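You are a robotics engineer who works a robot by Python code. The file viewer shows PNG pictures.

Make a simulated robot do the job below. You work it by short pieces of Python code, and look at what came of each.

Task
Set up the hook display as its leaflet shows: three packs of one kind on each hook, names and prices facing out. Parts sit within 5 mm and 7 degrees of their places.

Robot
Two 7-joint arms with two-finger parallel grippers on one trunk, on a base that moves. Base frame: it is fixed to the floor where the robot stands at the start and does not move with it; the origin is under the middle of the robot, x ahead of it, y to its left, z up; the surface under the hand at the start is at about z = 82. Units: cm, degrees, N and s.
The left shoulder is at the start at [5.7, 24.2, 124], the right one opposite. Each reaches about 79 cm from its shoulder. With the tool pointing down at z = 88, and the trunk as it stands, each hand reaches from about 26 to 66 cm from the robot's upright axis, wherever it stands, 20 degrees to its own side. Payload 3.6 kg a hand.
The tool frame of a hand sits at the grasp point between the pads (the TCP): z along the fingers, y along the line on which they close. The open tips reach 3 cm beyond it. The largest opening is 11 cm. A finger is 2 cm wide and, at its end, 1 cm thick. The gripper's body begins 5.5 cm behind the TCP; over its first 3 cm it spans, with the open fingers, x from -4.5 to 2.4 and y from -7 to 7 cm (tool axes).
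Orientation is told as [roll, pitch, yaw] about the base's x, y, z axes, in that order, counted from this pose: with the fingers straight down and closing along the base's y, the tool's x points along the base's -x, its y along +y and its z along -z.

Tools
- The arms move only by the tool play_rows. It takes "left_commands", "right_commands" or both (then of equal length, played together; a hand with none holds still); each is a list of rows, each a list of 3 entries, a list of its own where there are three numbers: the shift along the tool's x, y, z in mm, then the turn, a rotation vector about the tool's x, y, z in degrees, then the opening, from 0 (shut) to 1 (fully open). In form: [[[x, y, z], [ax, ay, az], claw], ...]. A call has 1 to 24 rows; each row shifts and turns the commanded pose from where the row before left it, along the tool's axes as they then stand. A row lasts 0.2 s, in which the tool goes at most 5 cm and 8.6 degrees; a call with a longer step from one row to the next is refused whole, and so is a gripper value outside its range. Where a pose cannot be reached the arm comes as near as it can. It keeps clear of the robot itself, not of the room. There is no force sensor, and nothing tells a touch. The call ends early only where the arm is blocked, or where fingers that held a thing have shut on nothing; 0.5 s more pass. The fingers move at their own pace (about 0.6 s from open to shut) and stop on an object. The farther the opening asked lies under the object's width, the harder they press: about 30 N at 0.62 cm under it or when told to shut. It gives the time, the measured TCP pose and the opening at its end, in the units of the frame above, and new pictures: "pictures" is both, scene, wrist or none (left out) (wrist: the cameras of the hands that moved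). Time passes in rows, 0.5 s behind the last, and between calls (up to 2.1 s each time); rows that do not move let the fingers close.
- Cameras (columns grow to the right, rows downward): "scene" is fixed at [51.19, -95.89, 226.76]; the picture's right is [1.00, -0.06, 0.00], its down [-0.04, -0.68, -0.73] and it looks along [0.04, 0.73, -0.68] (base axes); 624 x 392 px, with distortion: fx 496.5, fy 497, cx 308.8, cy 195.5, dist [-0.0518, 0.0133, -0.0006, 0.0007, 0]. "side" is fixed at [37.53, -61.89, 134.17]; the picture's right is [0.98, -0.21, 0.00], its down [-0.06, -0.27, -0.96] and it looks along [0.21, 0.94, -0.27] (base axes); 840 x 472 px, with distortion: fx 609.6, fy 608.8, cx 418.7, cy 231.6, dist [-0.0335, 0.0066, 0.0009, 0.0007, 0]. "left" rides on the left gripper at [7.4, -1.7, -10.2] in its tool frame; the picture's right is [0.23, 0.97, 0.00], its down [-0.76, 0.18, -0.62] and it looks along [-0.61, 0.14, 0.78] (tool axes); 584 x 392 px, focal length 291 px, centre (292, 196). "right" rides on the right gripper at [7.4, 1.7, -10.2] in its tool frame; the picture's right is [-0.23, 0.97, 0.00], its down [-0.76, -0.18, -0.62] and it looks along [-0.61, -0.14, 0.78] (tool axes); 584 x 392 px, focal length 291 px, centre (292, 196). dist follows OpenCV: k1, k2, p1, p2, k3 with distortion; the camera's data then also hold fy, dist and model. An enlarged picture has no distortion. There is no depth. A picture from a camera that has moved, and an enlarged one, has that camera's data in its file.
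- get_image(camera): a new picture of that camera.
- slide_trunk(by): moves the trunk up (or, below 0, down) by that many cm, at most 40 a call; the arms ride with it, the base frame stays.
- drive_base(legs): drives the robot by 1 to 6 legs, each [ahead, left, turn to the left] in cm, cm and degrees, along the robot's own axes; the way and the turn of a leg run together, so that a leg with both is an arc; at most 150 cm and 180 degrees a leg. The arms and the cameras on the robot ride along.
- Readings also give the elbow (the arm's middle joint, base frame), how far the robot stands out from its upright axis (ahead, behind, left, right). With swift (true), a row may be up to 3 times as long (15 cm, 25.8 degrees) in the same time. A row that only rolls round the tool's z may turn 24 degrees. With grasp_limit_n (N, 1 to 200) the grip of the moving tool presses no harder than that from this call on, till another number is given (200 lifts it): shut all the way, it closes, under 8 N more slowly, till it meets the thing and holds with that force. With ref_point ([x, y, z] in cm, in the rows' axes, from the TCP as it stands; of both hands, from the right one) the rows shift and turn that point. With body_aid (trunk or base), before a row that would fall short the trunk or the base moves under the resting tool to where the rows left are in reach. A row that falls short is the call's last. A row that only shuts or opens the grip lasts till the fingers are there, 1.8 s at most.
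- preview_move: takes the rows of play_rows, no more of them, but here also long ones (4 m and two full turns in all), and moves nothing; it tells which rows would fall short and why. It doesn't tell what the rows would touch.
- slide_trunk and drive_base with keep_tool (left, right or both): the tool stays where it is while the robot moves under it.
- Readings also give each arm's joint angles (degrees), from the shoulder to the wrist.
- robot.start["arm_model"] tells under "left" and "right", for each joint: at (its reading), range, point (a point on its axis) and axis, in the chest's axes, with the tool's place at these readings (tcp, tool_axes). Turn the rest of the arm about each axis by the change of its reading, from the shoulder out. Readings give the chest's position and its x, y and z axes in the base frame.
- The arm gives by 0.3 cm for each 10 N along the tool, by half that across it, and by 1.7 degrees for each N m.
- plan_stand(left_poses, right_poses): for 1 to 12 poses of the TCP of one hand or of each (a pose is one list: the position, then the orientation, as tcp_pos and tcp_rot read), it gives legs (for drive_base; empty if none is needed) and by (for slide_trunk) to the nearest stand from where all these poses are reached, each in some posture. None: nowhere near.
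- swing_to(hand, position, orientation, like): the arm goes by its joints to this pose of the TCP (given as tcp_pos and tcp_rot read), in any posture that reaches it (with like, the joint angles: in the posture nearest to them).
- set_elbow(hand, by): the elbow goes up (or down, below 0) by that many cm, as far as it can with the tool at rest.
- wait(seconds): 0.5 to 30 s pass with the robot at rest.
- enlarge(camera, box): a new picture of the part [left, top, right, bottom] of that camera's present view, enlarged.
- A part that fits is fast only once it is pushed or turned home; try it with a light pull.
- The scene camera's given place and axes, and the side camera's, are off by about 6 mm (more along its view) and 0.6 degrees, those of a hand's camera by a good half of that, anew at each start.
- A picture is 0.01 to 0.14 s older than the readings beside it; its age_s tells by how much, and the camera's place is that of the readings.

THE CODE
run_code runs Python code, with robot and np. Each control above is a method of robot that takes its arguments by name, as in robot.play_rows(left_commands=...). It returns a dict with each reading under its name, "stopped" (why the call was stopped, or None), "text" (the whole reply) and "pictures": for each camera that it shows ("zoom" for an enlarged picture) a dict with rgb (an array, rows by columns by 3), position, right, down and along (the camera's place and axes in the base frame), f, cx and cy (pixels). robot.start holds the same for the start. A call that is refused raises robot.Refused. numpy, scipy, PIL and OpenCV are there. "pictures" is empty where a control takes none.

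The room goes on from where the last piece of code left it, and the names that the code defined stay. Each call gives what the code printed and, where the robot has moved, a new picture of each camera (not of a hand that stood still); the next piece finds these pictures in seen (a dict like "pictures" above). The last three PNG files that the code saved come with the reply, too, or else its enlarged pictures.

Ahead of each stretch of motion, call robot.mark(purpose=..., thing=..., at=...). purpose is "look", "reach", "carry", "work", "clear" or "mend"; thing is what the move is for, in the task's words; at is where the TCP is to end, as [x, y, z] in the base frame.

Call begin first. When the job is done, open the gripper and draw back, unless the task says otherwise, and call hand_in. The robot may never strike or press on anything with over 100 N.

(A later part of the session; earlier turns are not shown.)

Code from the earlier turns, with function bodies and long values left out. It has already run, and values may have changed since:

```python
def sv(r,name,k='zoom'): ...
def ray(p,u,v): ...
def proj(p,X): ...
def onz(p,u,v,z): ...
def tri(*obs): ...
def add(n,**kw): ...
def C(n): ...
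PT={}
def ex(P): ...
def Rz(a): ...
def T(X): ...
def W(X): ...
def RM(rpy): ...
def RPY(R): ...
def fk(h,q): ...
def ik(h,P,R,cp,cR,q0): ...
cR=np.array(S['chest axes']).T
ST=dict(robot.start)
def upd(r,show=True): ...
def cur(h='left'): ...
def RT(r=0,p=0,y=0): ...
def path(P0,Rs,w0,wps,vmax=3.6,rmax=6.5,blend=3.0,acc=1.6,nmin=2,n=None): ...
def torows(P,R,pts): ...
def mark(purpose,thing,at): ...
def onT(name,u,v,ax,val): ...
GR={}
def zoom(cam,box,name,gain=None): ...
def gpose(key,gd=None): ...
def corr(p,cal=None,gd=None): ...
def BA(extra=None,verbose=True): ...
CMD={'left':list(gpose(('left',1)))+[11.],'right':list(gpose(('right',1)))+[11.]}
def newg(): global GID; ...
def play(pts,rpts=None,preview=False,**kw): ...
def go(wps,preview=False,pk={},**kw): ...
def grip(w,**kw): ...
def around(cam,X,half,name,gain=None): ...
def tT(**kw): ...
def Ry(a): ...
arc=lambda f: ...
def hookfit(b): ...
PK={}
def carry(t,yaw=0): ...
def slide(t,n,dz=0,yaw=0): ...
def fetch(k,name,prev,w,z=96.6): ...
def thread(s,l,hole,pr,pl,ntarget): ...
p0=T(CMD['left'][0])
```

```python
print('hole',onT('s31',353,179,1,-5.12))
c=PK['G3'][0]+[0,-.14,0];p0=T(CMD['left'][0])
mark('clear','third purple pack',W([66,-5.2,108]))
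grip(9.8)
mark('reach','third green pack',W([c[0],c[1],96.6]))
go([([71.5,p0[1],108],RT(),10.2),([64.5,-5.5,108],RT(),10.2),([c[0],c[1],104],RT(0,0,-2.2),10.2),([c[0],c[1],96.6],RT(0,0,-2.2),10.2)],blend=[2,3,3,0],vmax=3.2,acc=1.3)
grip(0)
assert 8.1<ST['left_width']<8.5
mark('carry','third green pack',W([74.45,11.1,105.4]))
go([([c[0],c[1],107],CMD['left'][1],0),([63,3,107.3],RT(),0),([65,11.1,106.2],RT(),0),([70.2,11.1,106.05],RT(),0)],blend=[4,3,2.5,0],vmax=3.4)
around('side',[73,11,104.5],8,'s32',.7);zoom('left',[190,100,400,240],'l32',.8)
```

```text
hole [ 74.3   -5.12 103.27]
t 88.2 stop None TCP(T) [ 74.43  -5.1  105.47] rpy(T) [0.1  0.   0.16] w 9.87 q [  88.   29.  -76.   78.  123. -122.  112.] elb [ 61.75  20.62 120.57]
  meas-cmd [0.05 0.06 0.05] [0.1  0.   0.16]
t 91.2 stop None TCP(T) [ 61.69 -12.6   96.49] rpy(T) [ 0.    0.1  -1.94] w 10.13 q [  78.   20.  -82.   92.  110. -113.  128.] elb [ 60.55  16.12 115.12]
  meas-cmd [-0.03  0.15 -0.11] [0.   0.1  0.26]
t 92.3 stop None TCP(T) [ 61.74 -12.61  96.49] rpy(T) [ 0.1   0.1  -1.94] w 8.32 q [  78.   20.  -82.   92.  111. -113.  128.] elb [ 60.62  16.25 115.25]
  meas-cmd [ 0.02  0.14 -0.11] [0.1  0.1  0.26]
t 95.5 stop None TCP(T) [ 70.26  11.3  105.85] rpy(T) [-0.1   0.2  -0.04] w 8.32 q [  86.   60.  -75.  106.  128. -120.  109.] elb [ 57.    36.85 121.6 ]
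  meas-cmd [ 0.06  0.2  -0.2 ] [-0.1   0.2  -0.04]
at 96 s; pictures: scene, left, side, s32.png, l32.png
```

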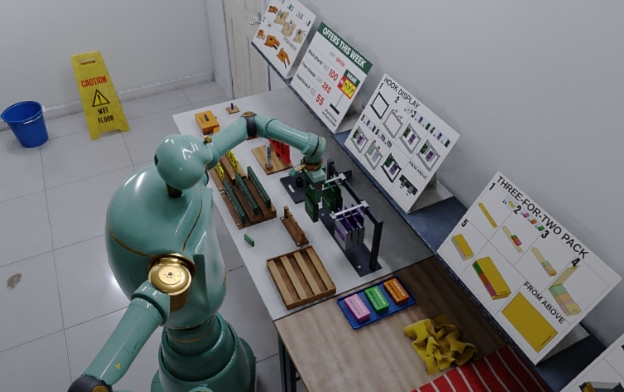

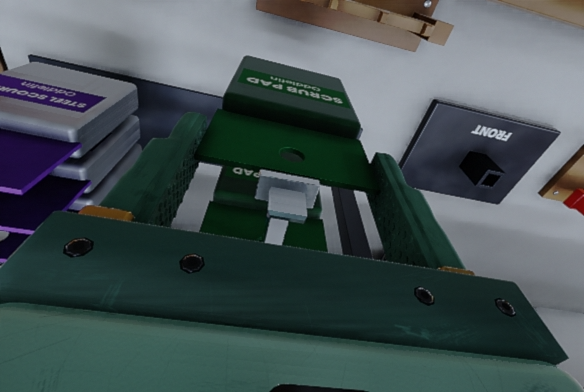

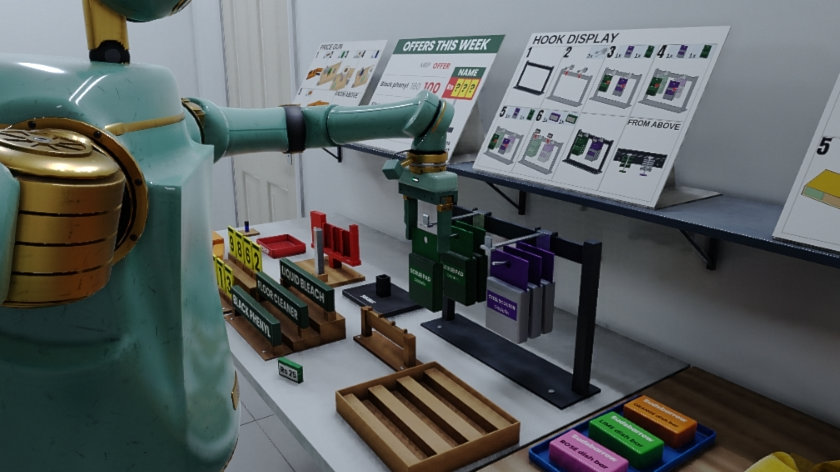

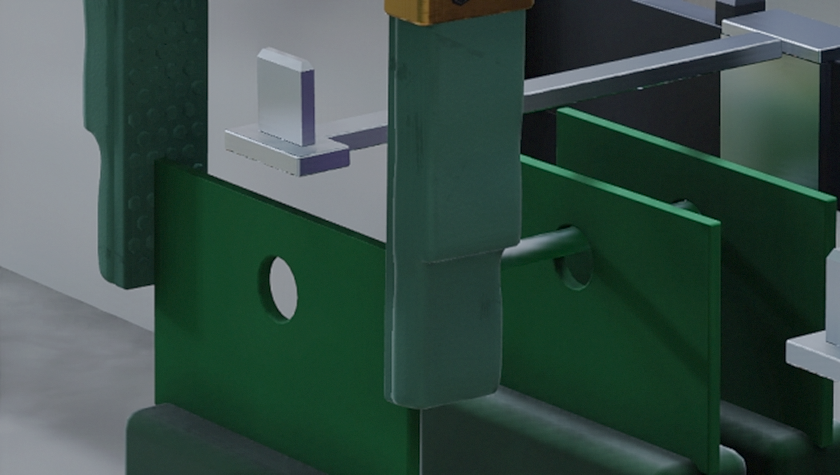

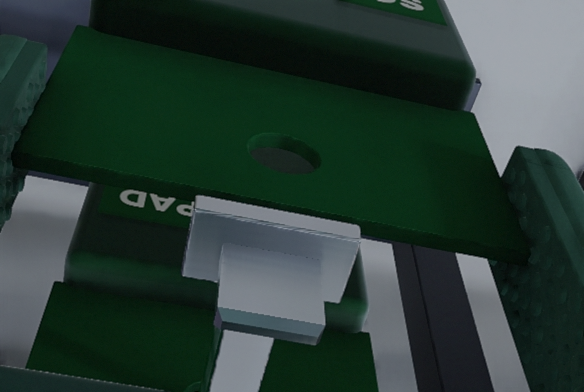

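```python
thread('s32','l32',[(278,289),(284,153.5)],[(299,157),(195,207)],[(225,129),(360,239)],74.33)
around('side',[77,11,101],12,'s33',.7)
BA(ex,verbose=False)
for n in PT:
    if n[:2] in('gt','gb','pt','pb'): print(n,T(PT[n]))
zoom('side',[440,150,640,280],'s_shelf',.7);zoom('scene',[290,90,450,260],'c_shelf',.7)
```

```text
(array([ 70.06,  11.35, 103.8 ]), [0.05, 0.05]) (array([ 69.49,   9.92, 106.79]), [0.04, 0.04]) (array([ 69.5 ,  12.31, 106.8 ]), [0.04, 0.04])
10.869919626257296 0.21596778744013534 0.06357560815538932
t 97.0 stop None TCP(T) [ 74.47  10.84 105.51] rpy(T) [-0.1   0.1  -0.04] w 8.32 q [  84.   55.  -72.   95.  126. -122.  103.] elb [ 58.23  34.52 121.05]
  meas-cmd [ 0.08 -0.03 -0.02] [-0.1   0.1  -0.04]
gt_fl [44.96 19.3  84.79]
gt_rl [45.87 19.62 84.79]
gt_fr [46.56 14.37 84.8 ]
gt_rr [47.48 14.67 84.81]
gb_fl [44.95 19.27 81.84]
pt_fr [101.63  34.85  84.78]
pt_rr [101.53  35.71  84.8 ]
pt_rl [96.42 35.4  84.77]
pb_fl [96.45 34.45 81.8 ]
pb_rl [96.35 35.36 81.83]
at 97 s; pictures: scene, left, side, s33.png, s_shelf.png, c_shelf.png
```

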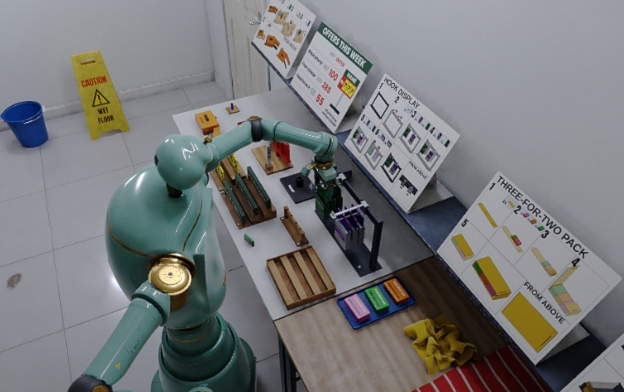

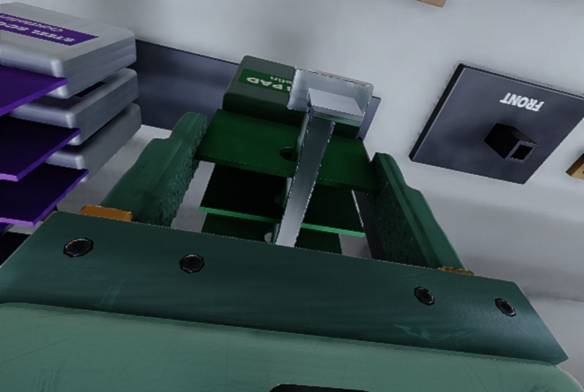

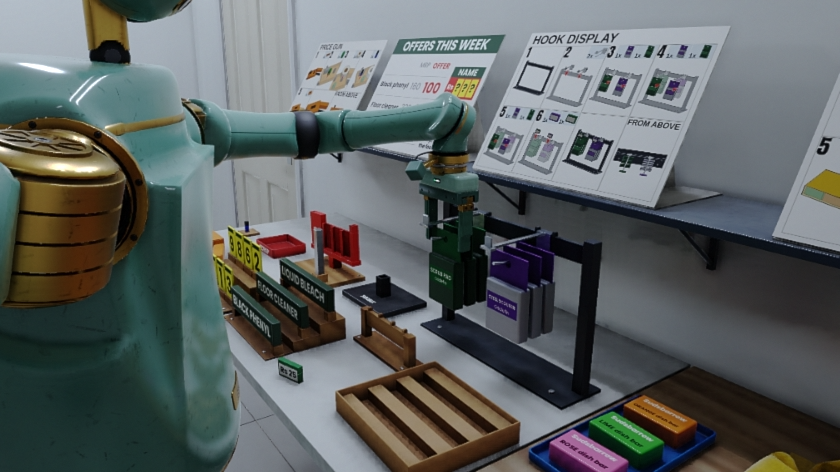

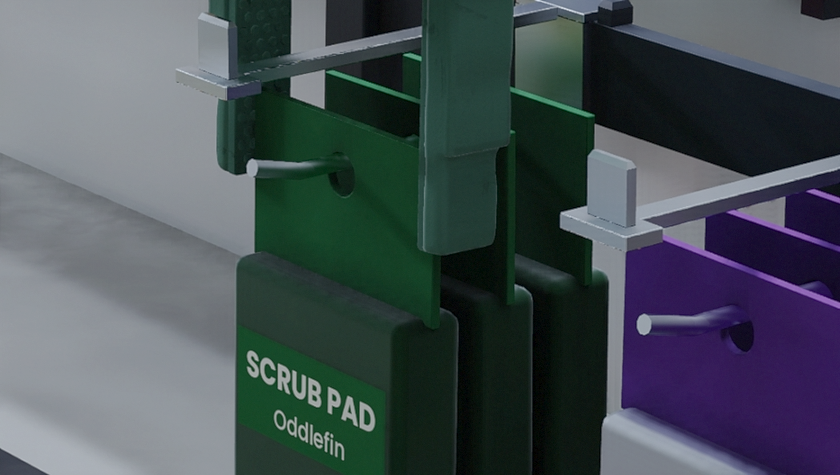

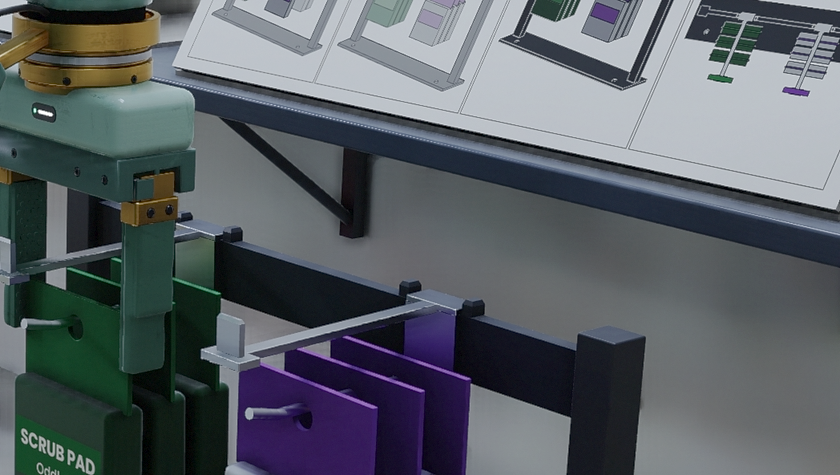

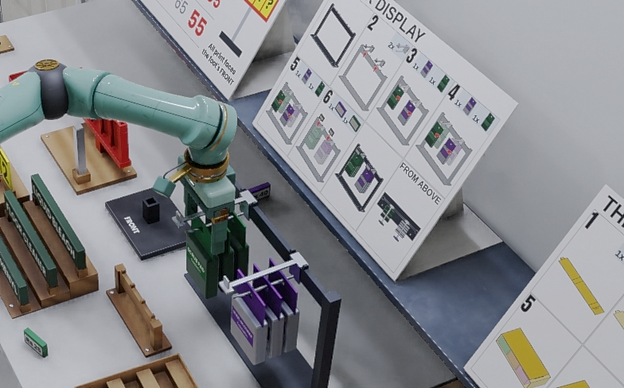

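```python
print('hole',onT('s33',341,175,1,11.07))
g=np.mean([T(PT[k]) for k in['gt_fl','gt_rl','gt_fr','gt_rr']],0);print(g)
p0=T(CMD['left'][0])
wpg=[([71.5,p0[1],108],RT(),9.8),([64,p0[1]+.5,107.5],RT(),9.8),([g[0],g[1],96],RT(0,0,18),7),([g[0],g[1],85.7],RT(0,0,18),7)]
go(wpg,blend=[2,3,4,0],preview=True)
```

```text
hole [ 74.28  11.07 103.21]
[46.22 16.99 84.8 ]
15 left hand would fall short: row 8, 9, 10, 11 (row 8: joint 4 at its end (1 is at the shoulder); short by 0.6 cm and 0.0 degrees; another posture of the arm reaches the last pose; with body_aid the robot looks for a place from which the rows are in reach)
at 97 s; pictures: scene, side
```

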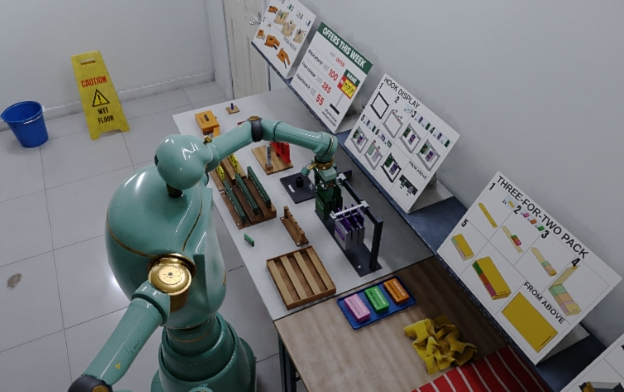

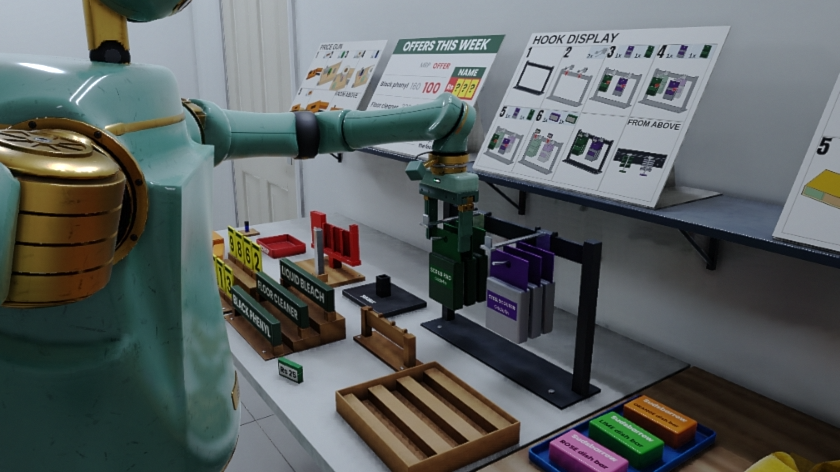

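```python
Rg=RT(0,8,18);zt=T(Rg[:,2]);G0=np.array([g[0],g[1]-.05,83.75])-1.95*zt;print(G0)
wpg=[([71.5,p0[1],108],RT(),9.8),([63.5,p0[1]+.5,107.5],RT(),9.8),(G0+[1,0,7],Rg,7),(G0,Rg,7)]
go(wpg,blend=[2,3,4,0],preview=True)
```

```text
[46.48 17.03 85.68]
15 left hand would fall short: row 11 (row 11: joint 4 at its end (1 is at the shoulder); short by 2.2 cm and 2.0 degrees; another posture of the arm reaches the last pose; with body_aid the robot looks for a place from which the rows are in reach)
at 97 s; pictures: scene, side
```

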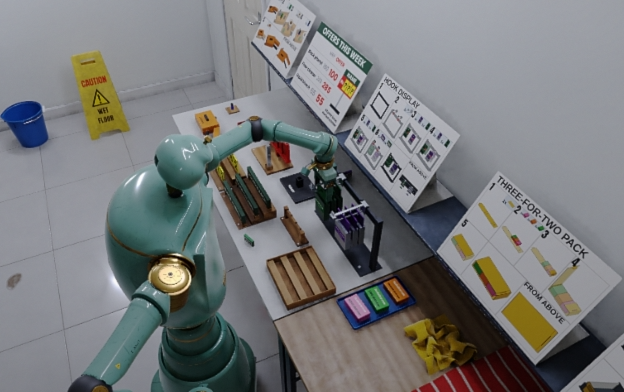

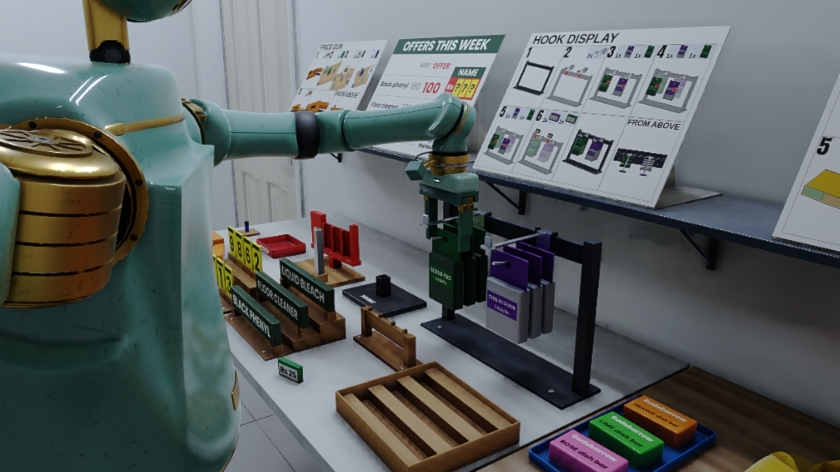

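```python
cp=np.array(ST['chest position']);q=np.array(ST['left_joint angles'])
for P,R,w in path(*CMD['left'],[(W(p),r,w) for p,r,w in wpg],blend=[2,3,4,0]):
    q,e=ik('left',P,R,cp,cR,q);print(T(P),q.round(),round(e,2))
for pit in (8,14):
  for vm in (3.6,2.6):
    Rg=RT(0,pit,18);zt=T(Rg[:,2]);G0=np.array([g[0],g[1]-.05,83.75])-1.95*zt
    wpg=[([71.5,p0[1],108],RT(),9.8),([63.5,p0[1]+.5,107.5],RT(),9.8),(G0+[1,0,7],Rg,7),(G0,Rg,7)]
    print(pit,vm);go(wpg,blend=[2,3,4,0],preview=True,vmax=vm)
```

```text
[ 73.71  10.87 106.11] [  84.   55.  -72.   97.  127. -123.  105.] 0.0
[ 71.85  10.89 107.48] [  87.   57.  -74.  102.  130. -123.  109.] 0.0
[ 68.69  11.05 107.82] [  88.   61.  -75.  110.  131. -123.  113.] 0.0
[ 65.39  11.27 107.55] [  88.   63.  -76.  118.  132. -121.  118.] 0.0
[ 62.5   11.78 106.41] [  86.   66.  -76.  124.  130. -119.  121.] 0.0
[ 60.06  12.58 104.32] [  83.   69.  -77.  129.  127. -114.  124.] 0.0
[ 57.68  13.42 102.12] [  79.   72.  -78.  134.  122. -110.  126.] 0.0
[55.3  14.26 99.92] [  75.   74.  -80.  138.  116. -105.  127.] 0.0
[52.92 15.1  97.72] [  71.   77.  -82.  141.  110. -100.  129.] 0.0
[50.54 15.94 95.52] [ 66.  79. -84. 144. 103. -95. 131.] 0.0
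[48.43 16.67 93.16] [ 62.  80. -88. 144.  95. -89. 131.] 0.31
[47.19 17.   90.29] [ 57.  79. -90. 143.  86. -85. 132.] 0.0
[46.77 17.03 87.74] [ 53.  77. -92. 141.  81. -82. 132.] 0.0
[46.55 17.03 86.2 ] [ 51.  76. -92. 139.  77. -80. 131.] 0.0
[46.48 17.03 85.68] [ 51.  75. -93. 138.  76. -79. 131.] 0.0
8 3.6
15 left hand would fall short: row 11 (row 11: joint 4 at its end (1 is at the shoulder); short by 2.2 cm and 2.0 degrees; another posture of the arm reaches the last pose; with body_aid the robot looks for a place from which the rows are in reach)
8 2.6
18 left hand would fall short: row 13 (row 13: joint 4 at its end (1 is at the shoulder); short by 0.9 cm and 1.0 degrees; another posture of the arm reaches the last pose; with body_aid the robot looks for a place from which the rows are in reach)
14 3.6
15 every row is in reach
14 2.6
18 every row is in reach
at 97 s; pictures: scene, side
```

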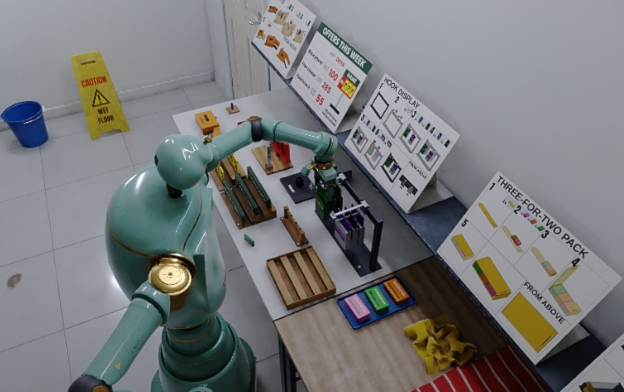

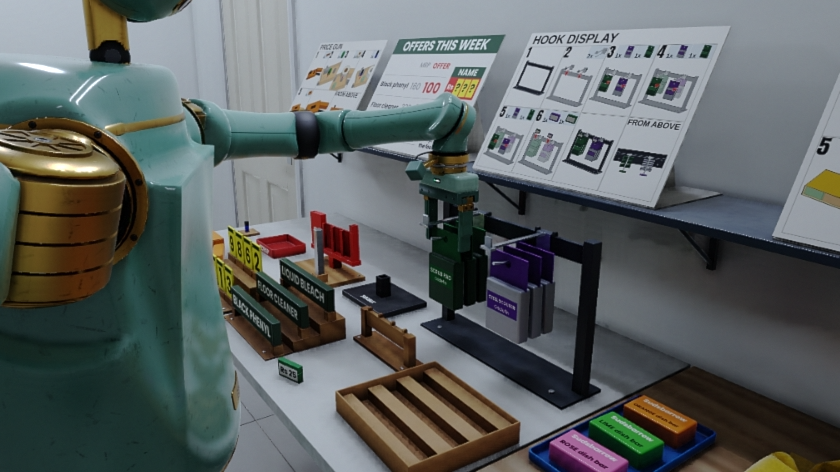

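```python
mark('clear','third green pack',W([66,11,108]))
grip(9.8)
mark('reach','green price tag',W(G0))
go(wpg,blend=[2,3,4,0],vmax=3.2,acc=1.3)
zoom('left',[170,70,410,230],'l34',.8)
around('side',[46.2,17,84.5],6,'s34',.8)
around('scene',[77,3,103],16,'c34',.7)
```

```text
t 97.6 stop None TCP(T) [ 74.48  10.82 105.48] rpy(T) [-0.1   0.1  -0.04] w 9.86 q [  84.   55.  -72.   95.  126. -121.  103.] elb [ 58.32  34.64 120.69]
  meas-cmd [ 0.09 -0.05 -0.05] [-0.1   0.1  -0.04]
t 101.2 stop None TCP(T) [46.81 17.2  85.67] rpy(T) [ 0.1  14.   18.16] w 7.04 q [ 50.  76. -90. 134.  85. -76. 123.] elb [ 48.53  44.53 116.6 ]
  meas-cmd [0.14 0.11 0.03] [0.09 0.03 0.14]
at 101 s; pictures: scene, left, side, l34.png, s34.png, c34.png
```

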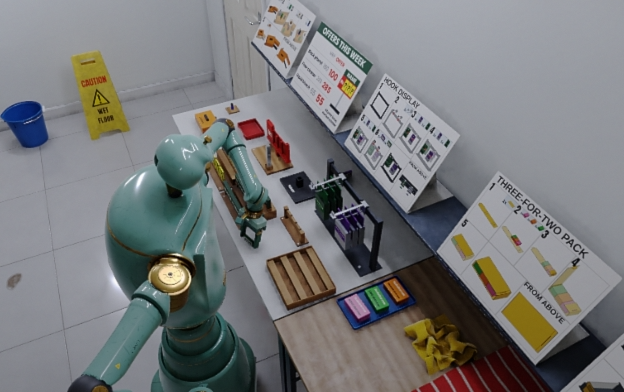

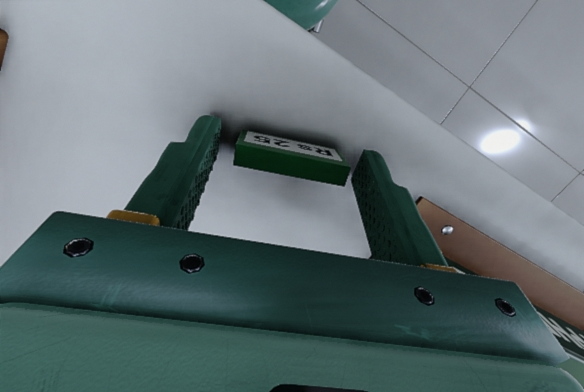

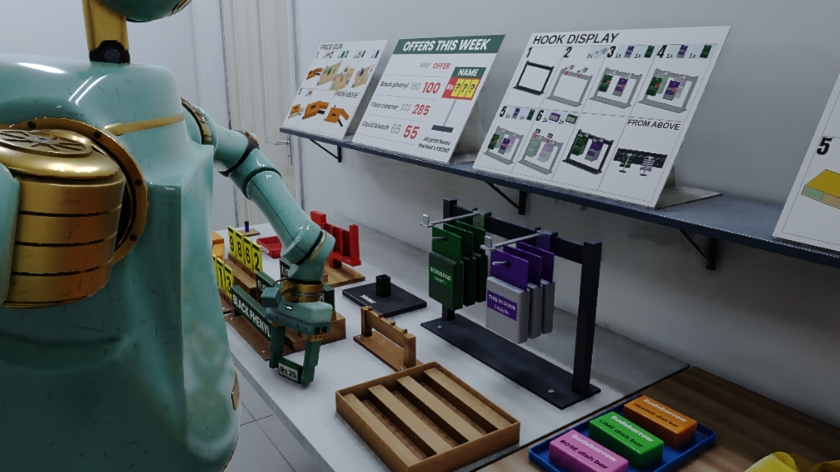

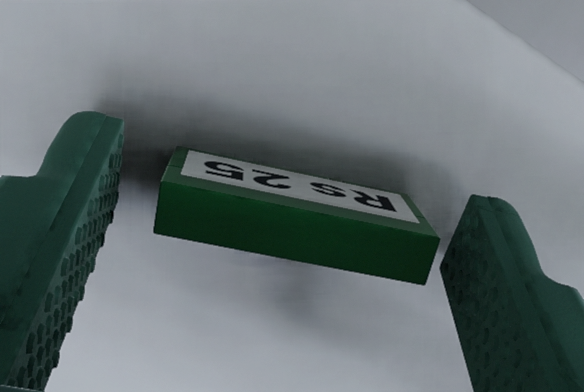

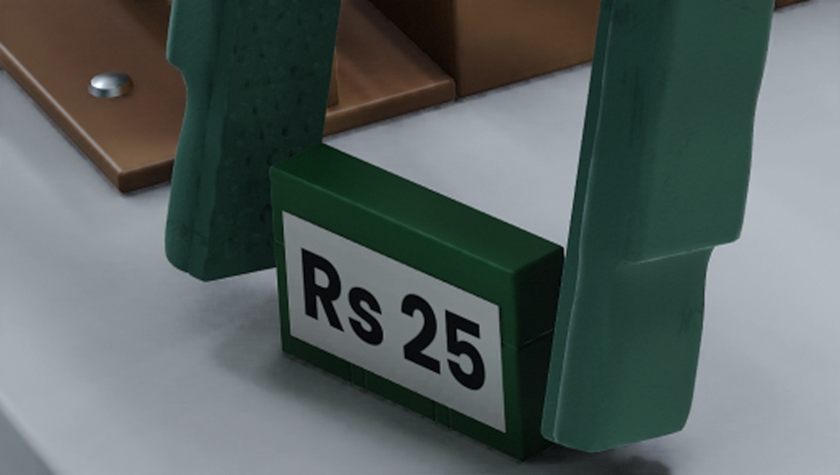

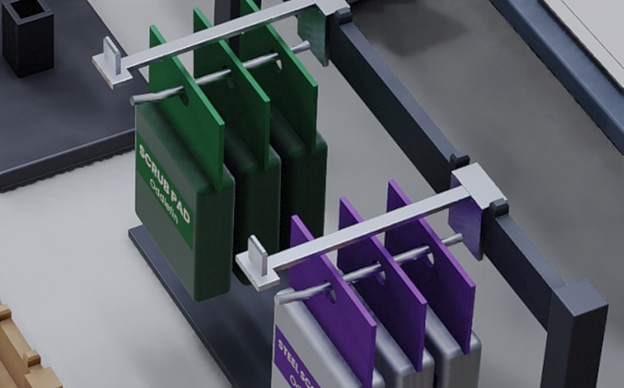

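```python
for nm,z,u in [('g3',104.87,[(152,25),(222,123)]),('g2',104.94,[(197,8),(268,100)]),('p3',104.87,[(293,215),(374,322)])]: print(nm,[onT('c34',*a,2,z) for a in u])
grip(0,grasp_limit_n=25)
assert 4.9<ST['left_width']<5.4
Rt=RT(0,14,0)
mark('carry','green price tag',W([70.45,11.03,110.6]))
wp=[(G0+[1,0,5],Rg,0),([63,11.5,114],Rt,0),([70.45,11.03,114],Rt,0),([70.45,11.03,112.9],Rt,0)]
go(wp,blend=[3,4,1,0],preview=True)
go(wp,blend=[3,4,1,0])
zoom('left',[200,90,380,210],'l35',.8);around('side',[70,11,109],6,'s35',.7);around('scene',[70,11,109],8,'c35',.7)
```

```text
g3 [array([ 74.3 ,  15.08, 104.87]), array([ 74.17,   6.63, 104.87])]
g2 [array([ 77.07,  15.22, 104.94]), array([ 77.11,   7.11, 104.94])]
p3 [array([ 74.29,  -0.96, 104.87]), array([ 74.36,  -9.25, 104.87])]
t 102.2 stop None TCP(T) [46.84 17.12 85.72] rpy(T) [ 0.2  14.   18.16] w 5.14 q [ 50.  76. -90. 134.  85. -76. 123.] elb [ 48.74  44.32 116.66]
  meas-cmd [0.18 0.03 0.08] [0.18 0.06 0.11]
15 every row is in reach
t 105.5 stop None TCP(T) [ 70.62  11.04 112.87] rpy(T) [-0.2  13.9  -0.04] w 5.14 q [ 100.   55.  -82.   92.  158. -138.  115.] elb [ 58.58  34.15 125.75]
  meas-cmd [ 0.17  0.01 -0.03] [-0.19 -0.1   0.01]
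at 106 s; pictures: scene, left, side, l35.png, s35.png, c35.png
```

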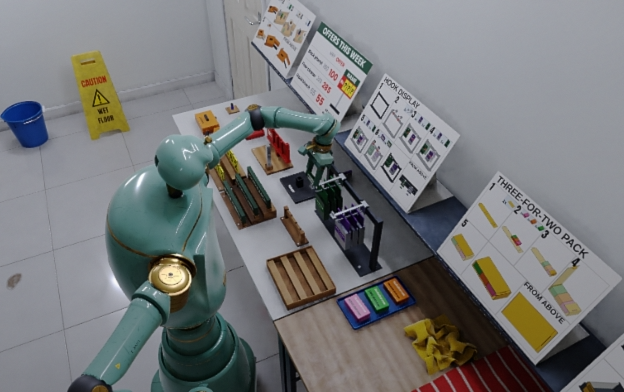

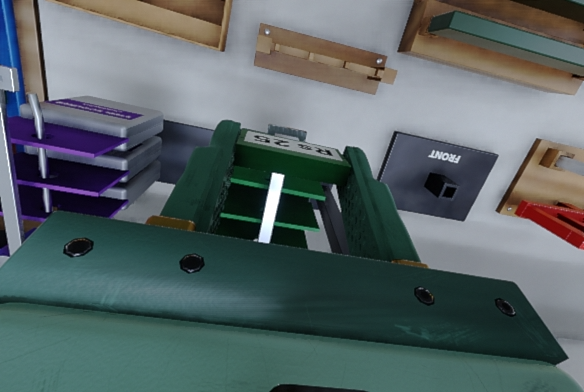

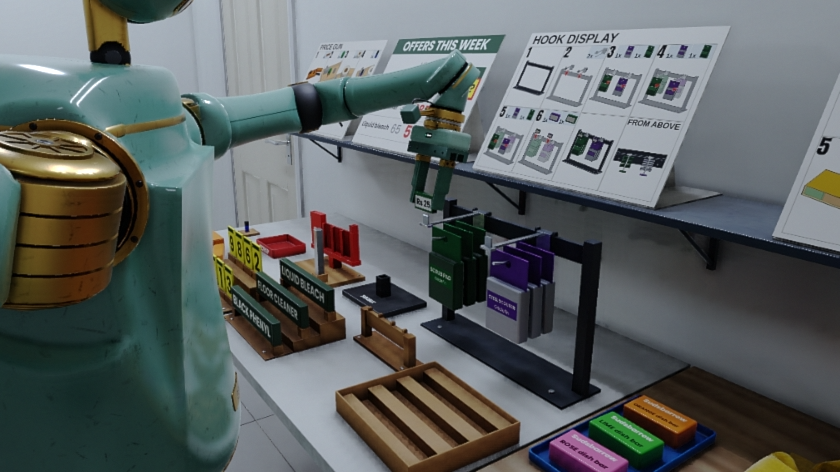

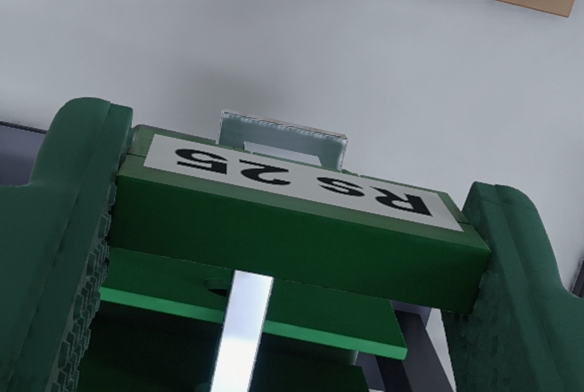

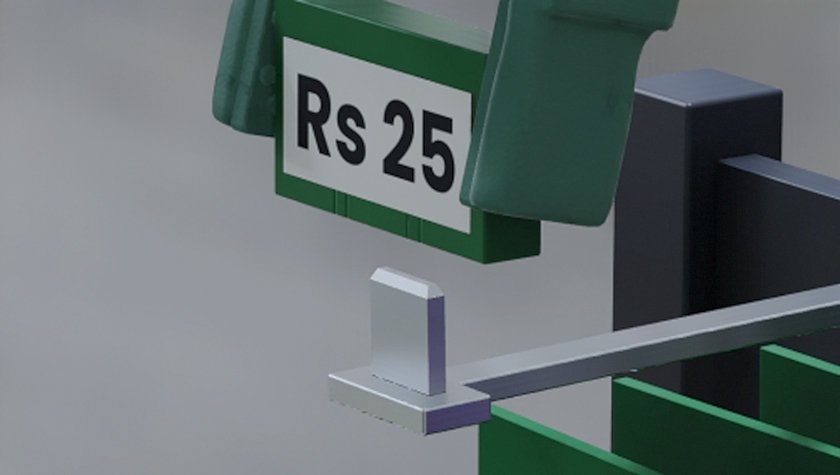

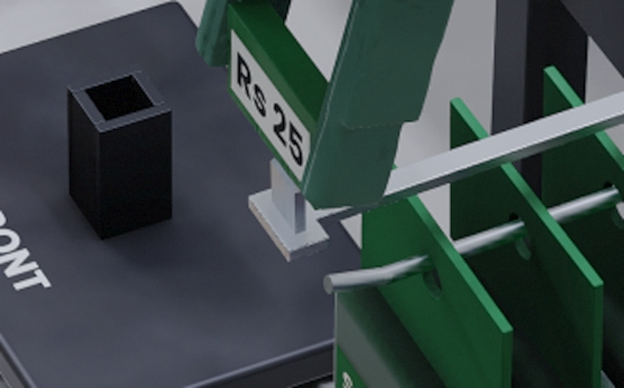

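```python
M={}
for n,a,b in [('bfl',(276,193),(446,192)),('bfr',(484,264),(141,124)),('Ltl',(283,37),(463,232)),('Ltr',(472,95),(144,167)),('Lbl',(284,172),(436,196)),('Lbr',(470,234),(155,135)),('pfl',(329,373),(348,138)),('pfr',(424,408),(222,112)),('tfl',(372,375),(320,157)),('tfr',(429,396),(244,141))]:
    M[n]=tT(s35=a,l35=b);print(n,M[n])
print('tag rr',onT('s35',540,253,1,M['bfr'][0][1]),'tab rr',onT('s35',446,392,1,M['tfr'][0][1]),'tab top',onT('s35',427,299,1,M['tfr'][0][1]),onT('s35',444,295,1,M['tfr'][0][1]),onT('s35',433,284,1,M['tfr'][0][1]+.15))
```

```text
bfl (array([ 69.51,  13.6 , 109.18]), [0.06, 0.06])
bfr (array([ 69.47,   8.46, 109.2 ]), [0.04, 0.04])
Ltl (array([ 69.49,  13.38, 111.54]), [0.08, 0.08])
Ltr (array([ 69.49,   8.76, 111.57]), [0.07, 0.07])
Lbl (array([ 69.51,  13.37, 109.54]), [0.08, 0.08])
Lbr (array([ 69.48,   8.74, 109.58]), [0.08, 0.08])
pfl (array([ 69.42,  12.13, 106.82]), [0.06, 0.06])
pfr (array([ 69.43,   9.75, 106.84]), [0.08, 0.08])
tfl (array([ 69.88,  11.7 , 106.82]), [0.06, 0.06])
tfr (array([ 69.87,  10.25, 106.84]), [0.08, 0.08])
tag rr [ 70.39   8.46 109.22] tab rr [ 70.07  10.25 106.85] tab top [ 69.73  10.25 108.27] [ 70.03  10.25 108.29] [ 69.94  10.4  108.43]
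at 106 s; pictures: none, as the robot has not moved
```

```python
P6=np.array([70.46,10.94,112.9])
play([(W(P6+[0,0,-d]),Rt,0) for d in (.2,.55,.85,1.1,1.3)])
zoom('left',[200,90,380,210],'l36',.8);around('side',[70,11,109],6,'s36',.7)
```

```text
t 106.8 stop None TCP(T) [ 70.44  11.09 111.58] rpy(T) [-0.2  13.8  -0.04] w 5.14 q [  98.   55.  -81.   92.  155. -136.  114.] elb [ 58.55  34.71 125.04]
  meas-cmd [-0.02  0.15 -0.02] [-0.19 -0.2   0.01]
at 107 s; pictures: scene, left, side, l36.png, s36.png
```

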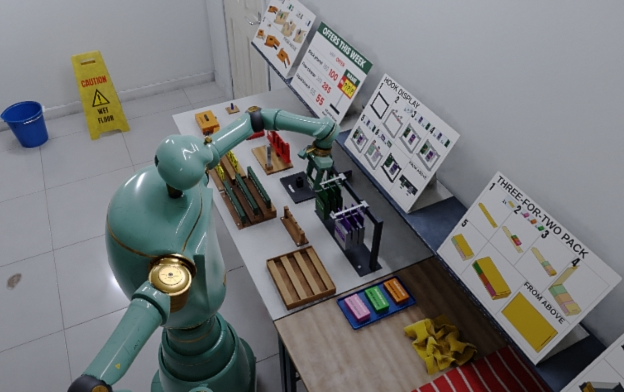

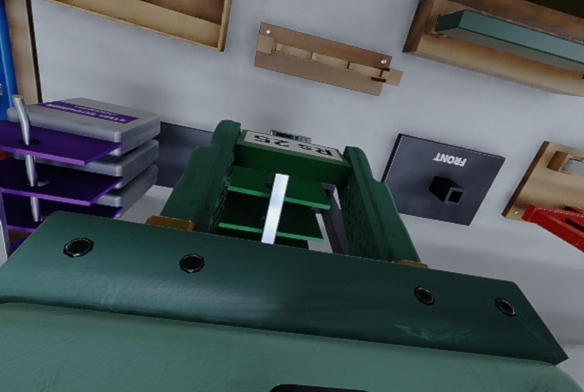

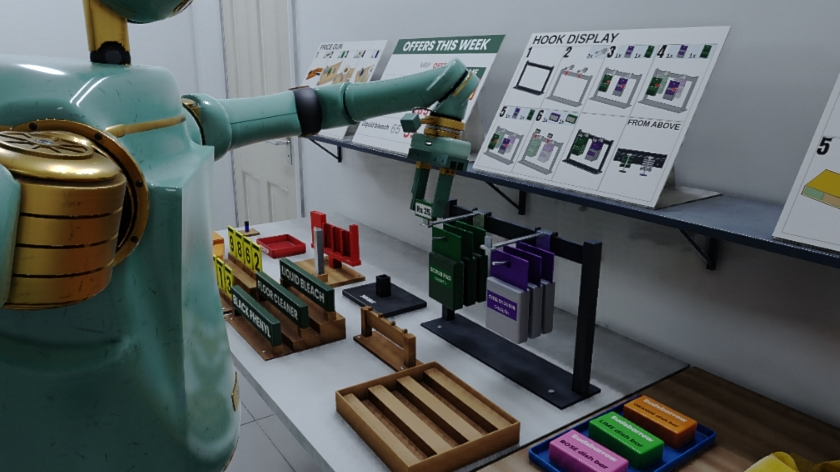

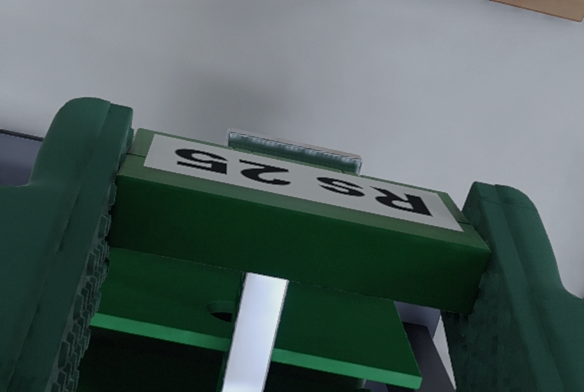

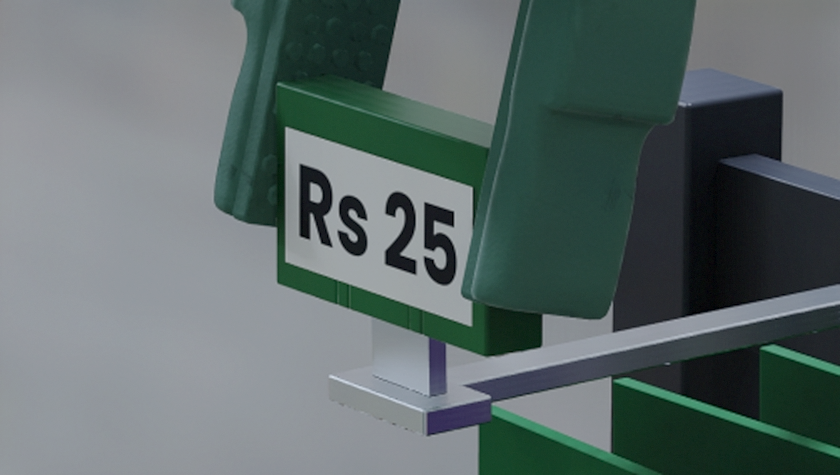

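```python
play([(W(P6+[0,0,-d]),Rt,0) for d in (1.6,2.0,2.3,2.45)])
zoom('left',[200,90,380,210],'l37',.8);around('side',[70,11,109],6,'s37',.7)
```

```text
t 108.0 stop None TCP(T) [ 70.61  11.01 110.44] rpy(T) [-0.2  13.8  -0.04] w 5.14 q [  96.   55.  -80.   93.  153. -134.  113.] elb [ 58.67  34.52 124.36]
  meas-cmd [ 0.15  0.07 -0.01] [-0.19 -0.2   0.01]
at 108 s; pictures: scene, left, side, l37.png, s37.png
```

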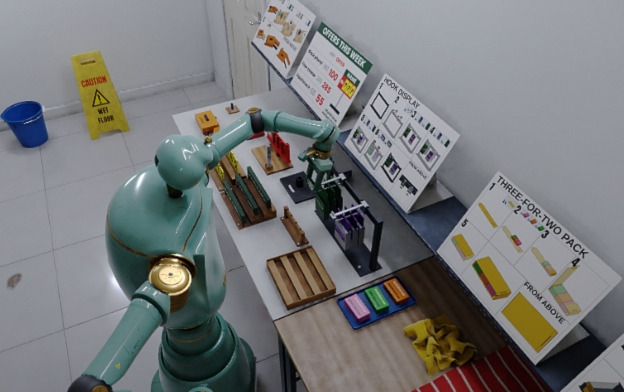

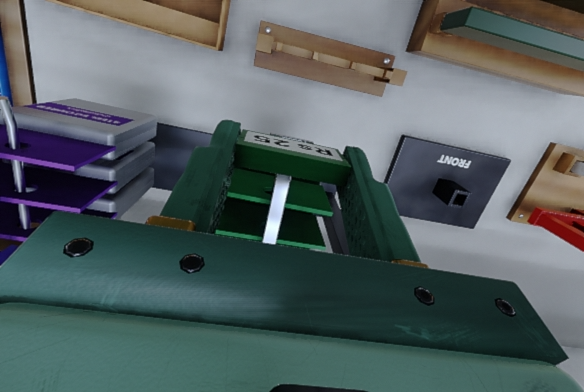

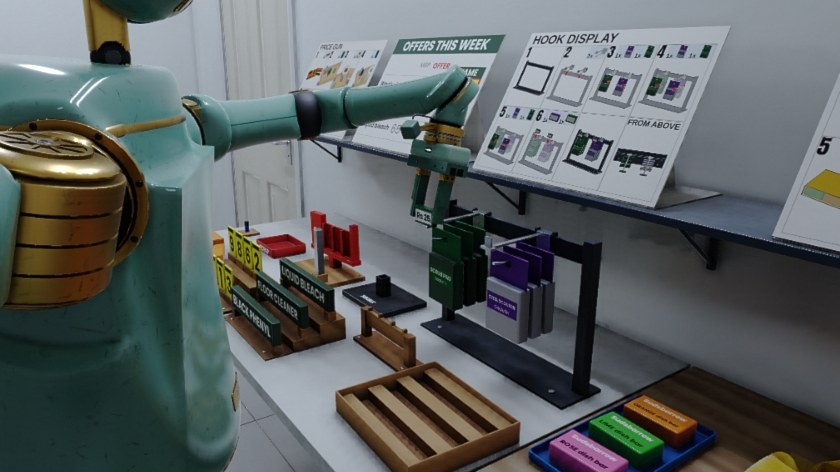

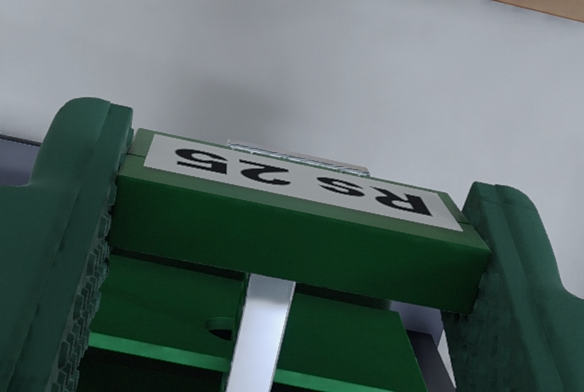

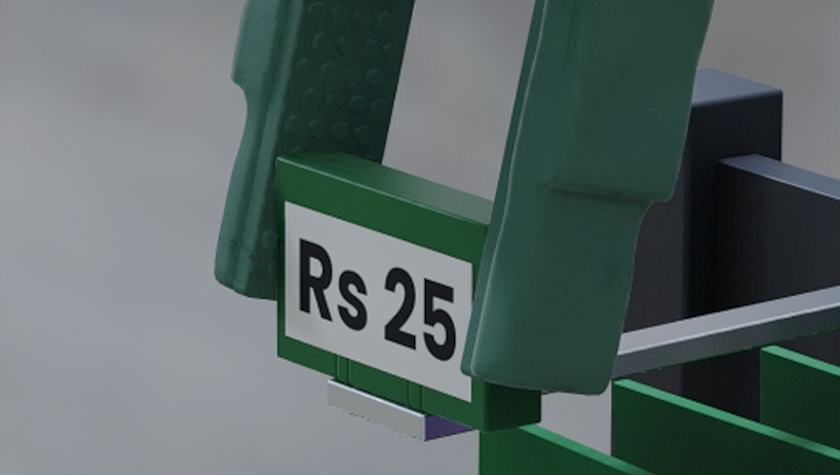

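```python
zoom('side',[0,0,840,472],'s_all2');zoom('scene',[190,90,370,230],'c_left',.8);zoom('side',[270,190,440,330],'s_left',.8)
for uv in [(217,230),(228,330),(240,400),(242,440),(236,468)]: print('torso',onT('s_all2',*uv,1,4))
# shelf front edge: intersect planes of the top edge seen by both cameras
def plane(nm,a,b):
    o,d1=ray(C(nm),*a);_,d2=ray(C(nm),*b);n=np.cross(d1,d2);return T(n),T(n)@T(o)
n1,d1=plane('s_shelf',(170,80),(839,229));n2,d2=plane('c_shelf',(272,165),(461,387))
for t in (0,35):
    X=np.linalg.solve([n1,n2,[0,1,0]],[d1,d2,t]);print('shelf top edge',X)
print('under',onT('s_shelf',220,116,0,X[0]))
K=np.array([99.0,35.08,83.75]);Rp=RT(0,-40,3.9);Gp=K-2.0*T(Rp[:,2]);print(Gp)
cp=np.array(ST['chest position'])+W([4,11,0]);q=np.array(ST['left_joint angles'])
for P,R in [([72,22,116],RT(0,-5,0)),([73,33.5,103],Rp),(Gp+[-14,-1,7],Rp),(Gp+[-4,-.3,3.5],Rp),(Gp,Rp),(Gp+[-24,-2,15],Rp),([68,25,116],RT(0,-40,-35)),([70,5,117],RT(0,-40,-90)),([70,-3.9,113],RT(0,-40,-90)),([70,-3.9,110],RT(0,-40,-90))]:
    q,e=ik('left',W(P),R,cp,cR,q);J=T(cp+fk('left',q)[2]@cR.T);print(np.array(P),q.round(),round(e,2),J[3],J[5])
```

```text
torso [ 31.95   4.   113.53]
torso [32.18  4.   99.5 ]
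torso [32.95  4.   88.57]
torso [32.73  4.   82.18]
torso [31.52  4.   78.01]
shelf top edge [ 85.88   0.   113.33]
shelf top edge [ 86.16  35.   113.06]
under [ 86.16  14.48 111.87]
[97.72 34.99 85.28]
[ 72  22 116] [ 101.   60.  -75.  112.  144. -133.  124.] 0.0 [ 60.84  47.93 126.25] [ 70.34  22.01 134.92]
[ 73.   33.5 103. ] [ 83.  89. -92. 138.  63. -87. 111.] 0.0 [ 49.35  58.65 123.17] [ 60.82  32.67 117.55]
[83.72 33.99 92.28] [ 73.  73. -95. 106.  48. -64. 103.] 0.0 [ 55.48  53.84 119.17] [ 71.53  33.17 106.83]
[93.72 34.69 88.78] [ 73.  59. -95.  74.  54. -47.  84.] 0.0 [ 59.93  47.83 116.59] [ 81.53  33.86 103.33]
[97.72 34.99 85.28] [ 71.  48. -96.  52.  61. -36.  69.] 0.0 [ 61.8   42.78 113.97] [85.53 34.16 99.83]
[ 73.72  32.99 100.28] [ 76.  86. -91. 135.  57. -84. 113.] 0.0 [ 50.6   57.9  122.32] [ 61.54  32.17 114.83]
[ 68  25 116] [ 95.  90. -72. 144. 101. -83.  68.] 0.0 [ 48.9   58.89 124.88] [ 57.99  32.   130.55]
[ 70   5 117] [ 88.  51. -65. 111. 121. -82.  15.] 0.0 [ 63.14  43.69 122.1 ] [ 69.99  17.21 131.55]
[ 70.   -3.9 113. ] [ 86.  36. -70. 102. 109. -77.  18.] 0.0 [ 65.27  35.94 120.34] [ 69.99   8.31 127.55]
[ 70.   -3.9 110. ] [ 83.  37. -72. 103. 105. -73.  16.] 0.0 [ 65.    36.24 118.85] [ 69.99   8.31 124.55]
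at 108 s; pictures: s_all2.png, c_left.png, s_left.png
```

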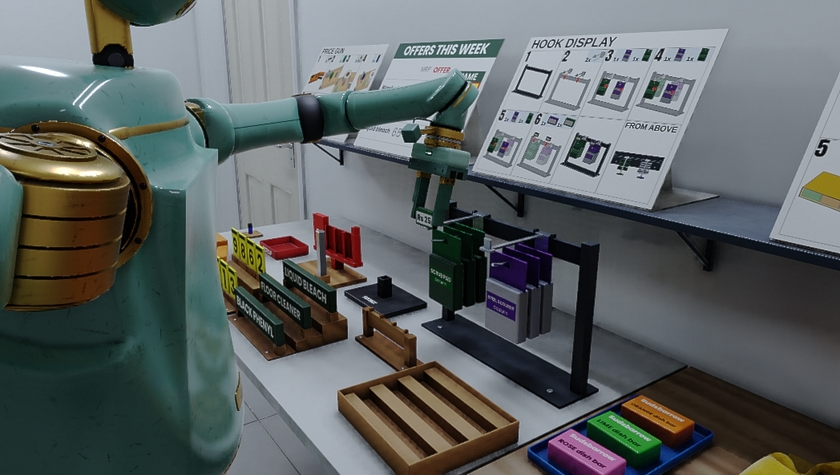

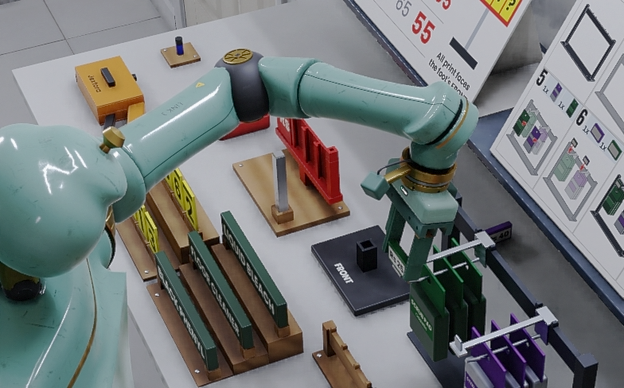

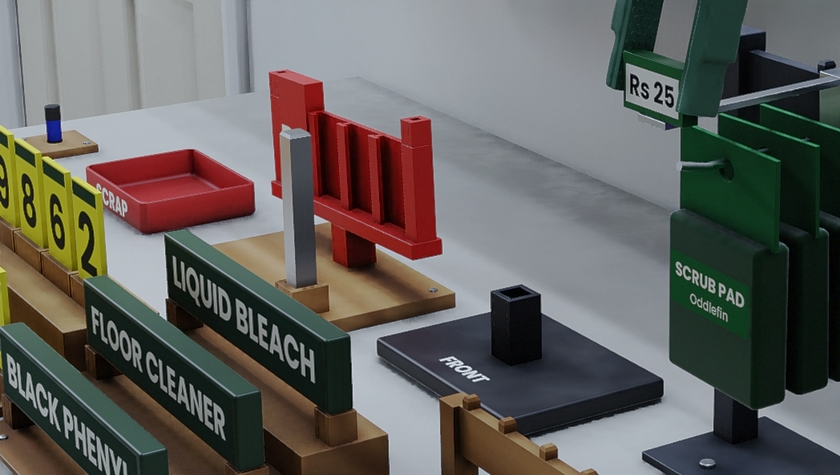

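```python
Pr,Rr=GR[('right',1)]
for uv in [(266,116),(311,77),(233,78),(283,46)]:
    o,d=ray(C('s_grip'),*uv);o=Rr.T@(o-Pr);d=Rr.T@d;print('cam housing',o+d*(0.6-o[1])/d[1])
mark('clear','green price tag',W([69,11,115.5]))
grip(7.0)
go([([70.3,10.94,113.6],RT(0,9,0),7),([69,12,116],RT(0,0,0),7)],vmax=2.5,blend=1.5)
Rp=RT(0,-42,3.9);Gp=K-2.0*T(Rp[:,2]);print(Gp)
mark('reach','purple price tag',W(Gp))
d=W([3,11,0])
r=upd(robot.drive_base(legs=[[float(d[0]),float(d[1]),0]]));print(r['text']);newg()
CMD['left']=list(cur())+[7.];CMD['right']=list(cur('right'))+[11.]
wp=[([71,32,108],RT(0,-28,3),4),(Gp+[-15,-1,8],Rp,3.5),(Gp+[-4.2,-.3,3.3],Rp,3.5)]
go(wp,blend=[5,5,0],preview=True)
around('side',[72,8,104],14,'s38',.7)
```

```text
cam housing [ 8.55  0.6  -9.47]
cam housing [  6.68   0.6  -11.  ]
cam housing [  9.92   0.6  -10.93]
cam housing [  7.86   0.6  -12.18]
t 108.5 stop None TCP(T) [ 70.51  11.1  110.44] rpy(T) [-0.2  13.8  -0.04] w 7.02 q [  96.   55.  -80.   93.  152. -134.  113.] elb [ 58.55  34.59 124.35]
  meas-cmd [ 0.05  0.16 -0.01] [-0.19 -0.2   0.01]
t 109.8 stop None TCP(T) [ 69.21  12.14 116.13] rpy(T) [-0.2  -0.2   0.26] w 7.02 q [ 104.   61.  -79.  106.  148. -134.  119.] elb [ 56.84  37.16 126.87]
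  meas-cmd [0.21 0.14 0.13] [-0.2  -0.2   0.26]
[97.66 34.99 85.24]
t 111.7 stop None TCP(T) [ 72.11  23.09 116.09] rpy(T) [-0.2  -0.1   0.16] w 7.02 q [ 104.   61.  -79.  106.  148. -134.  119.] elb [ 59.42  47.93 126.88]
time: 111.7
left_tcp_pos: [57.92, 48.77, 116.09]
left_tcp_rot: [-0.2, -0.1, 22.5]
left_width: 7.02
left_joint angles: [103.5, 60.8, -79.1, 106.2, 148.2, -133.5, 119.1]
left_elbow: [36.74, 66.92, 126.88]
right_tcp_pos: [26.45, -29.88, 85.95]
right_tcp_rot: [-0.1, 0.0, -69.9]
right_width: 11.0
right_joint angles: [80.8, 117.2, -127.7, 130.5, -138.6, 56.5, -101.3]
right_elbow: [6.87, -35.82, 125.5]
trunk travel left (down, up): [-35.5, 40.9]
robot x, y, heading: [13.51, 17.19, 0.0]
stands out: [49.5, 30.6, 56.9, 59.9]
chest position: [17.37, 17.2, 124.09]
chest axes: [[0.9947, -0.0032, -0.1032], [0.0032, 1.0, 0.0006], [0.1032, -0.0009, 0.9947]]
16 every row is in reach
at 112 s; pictures: scene, right, left, side, s38.png
```

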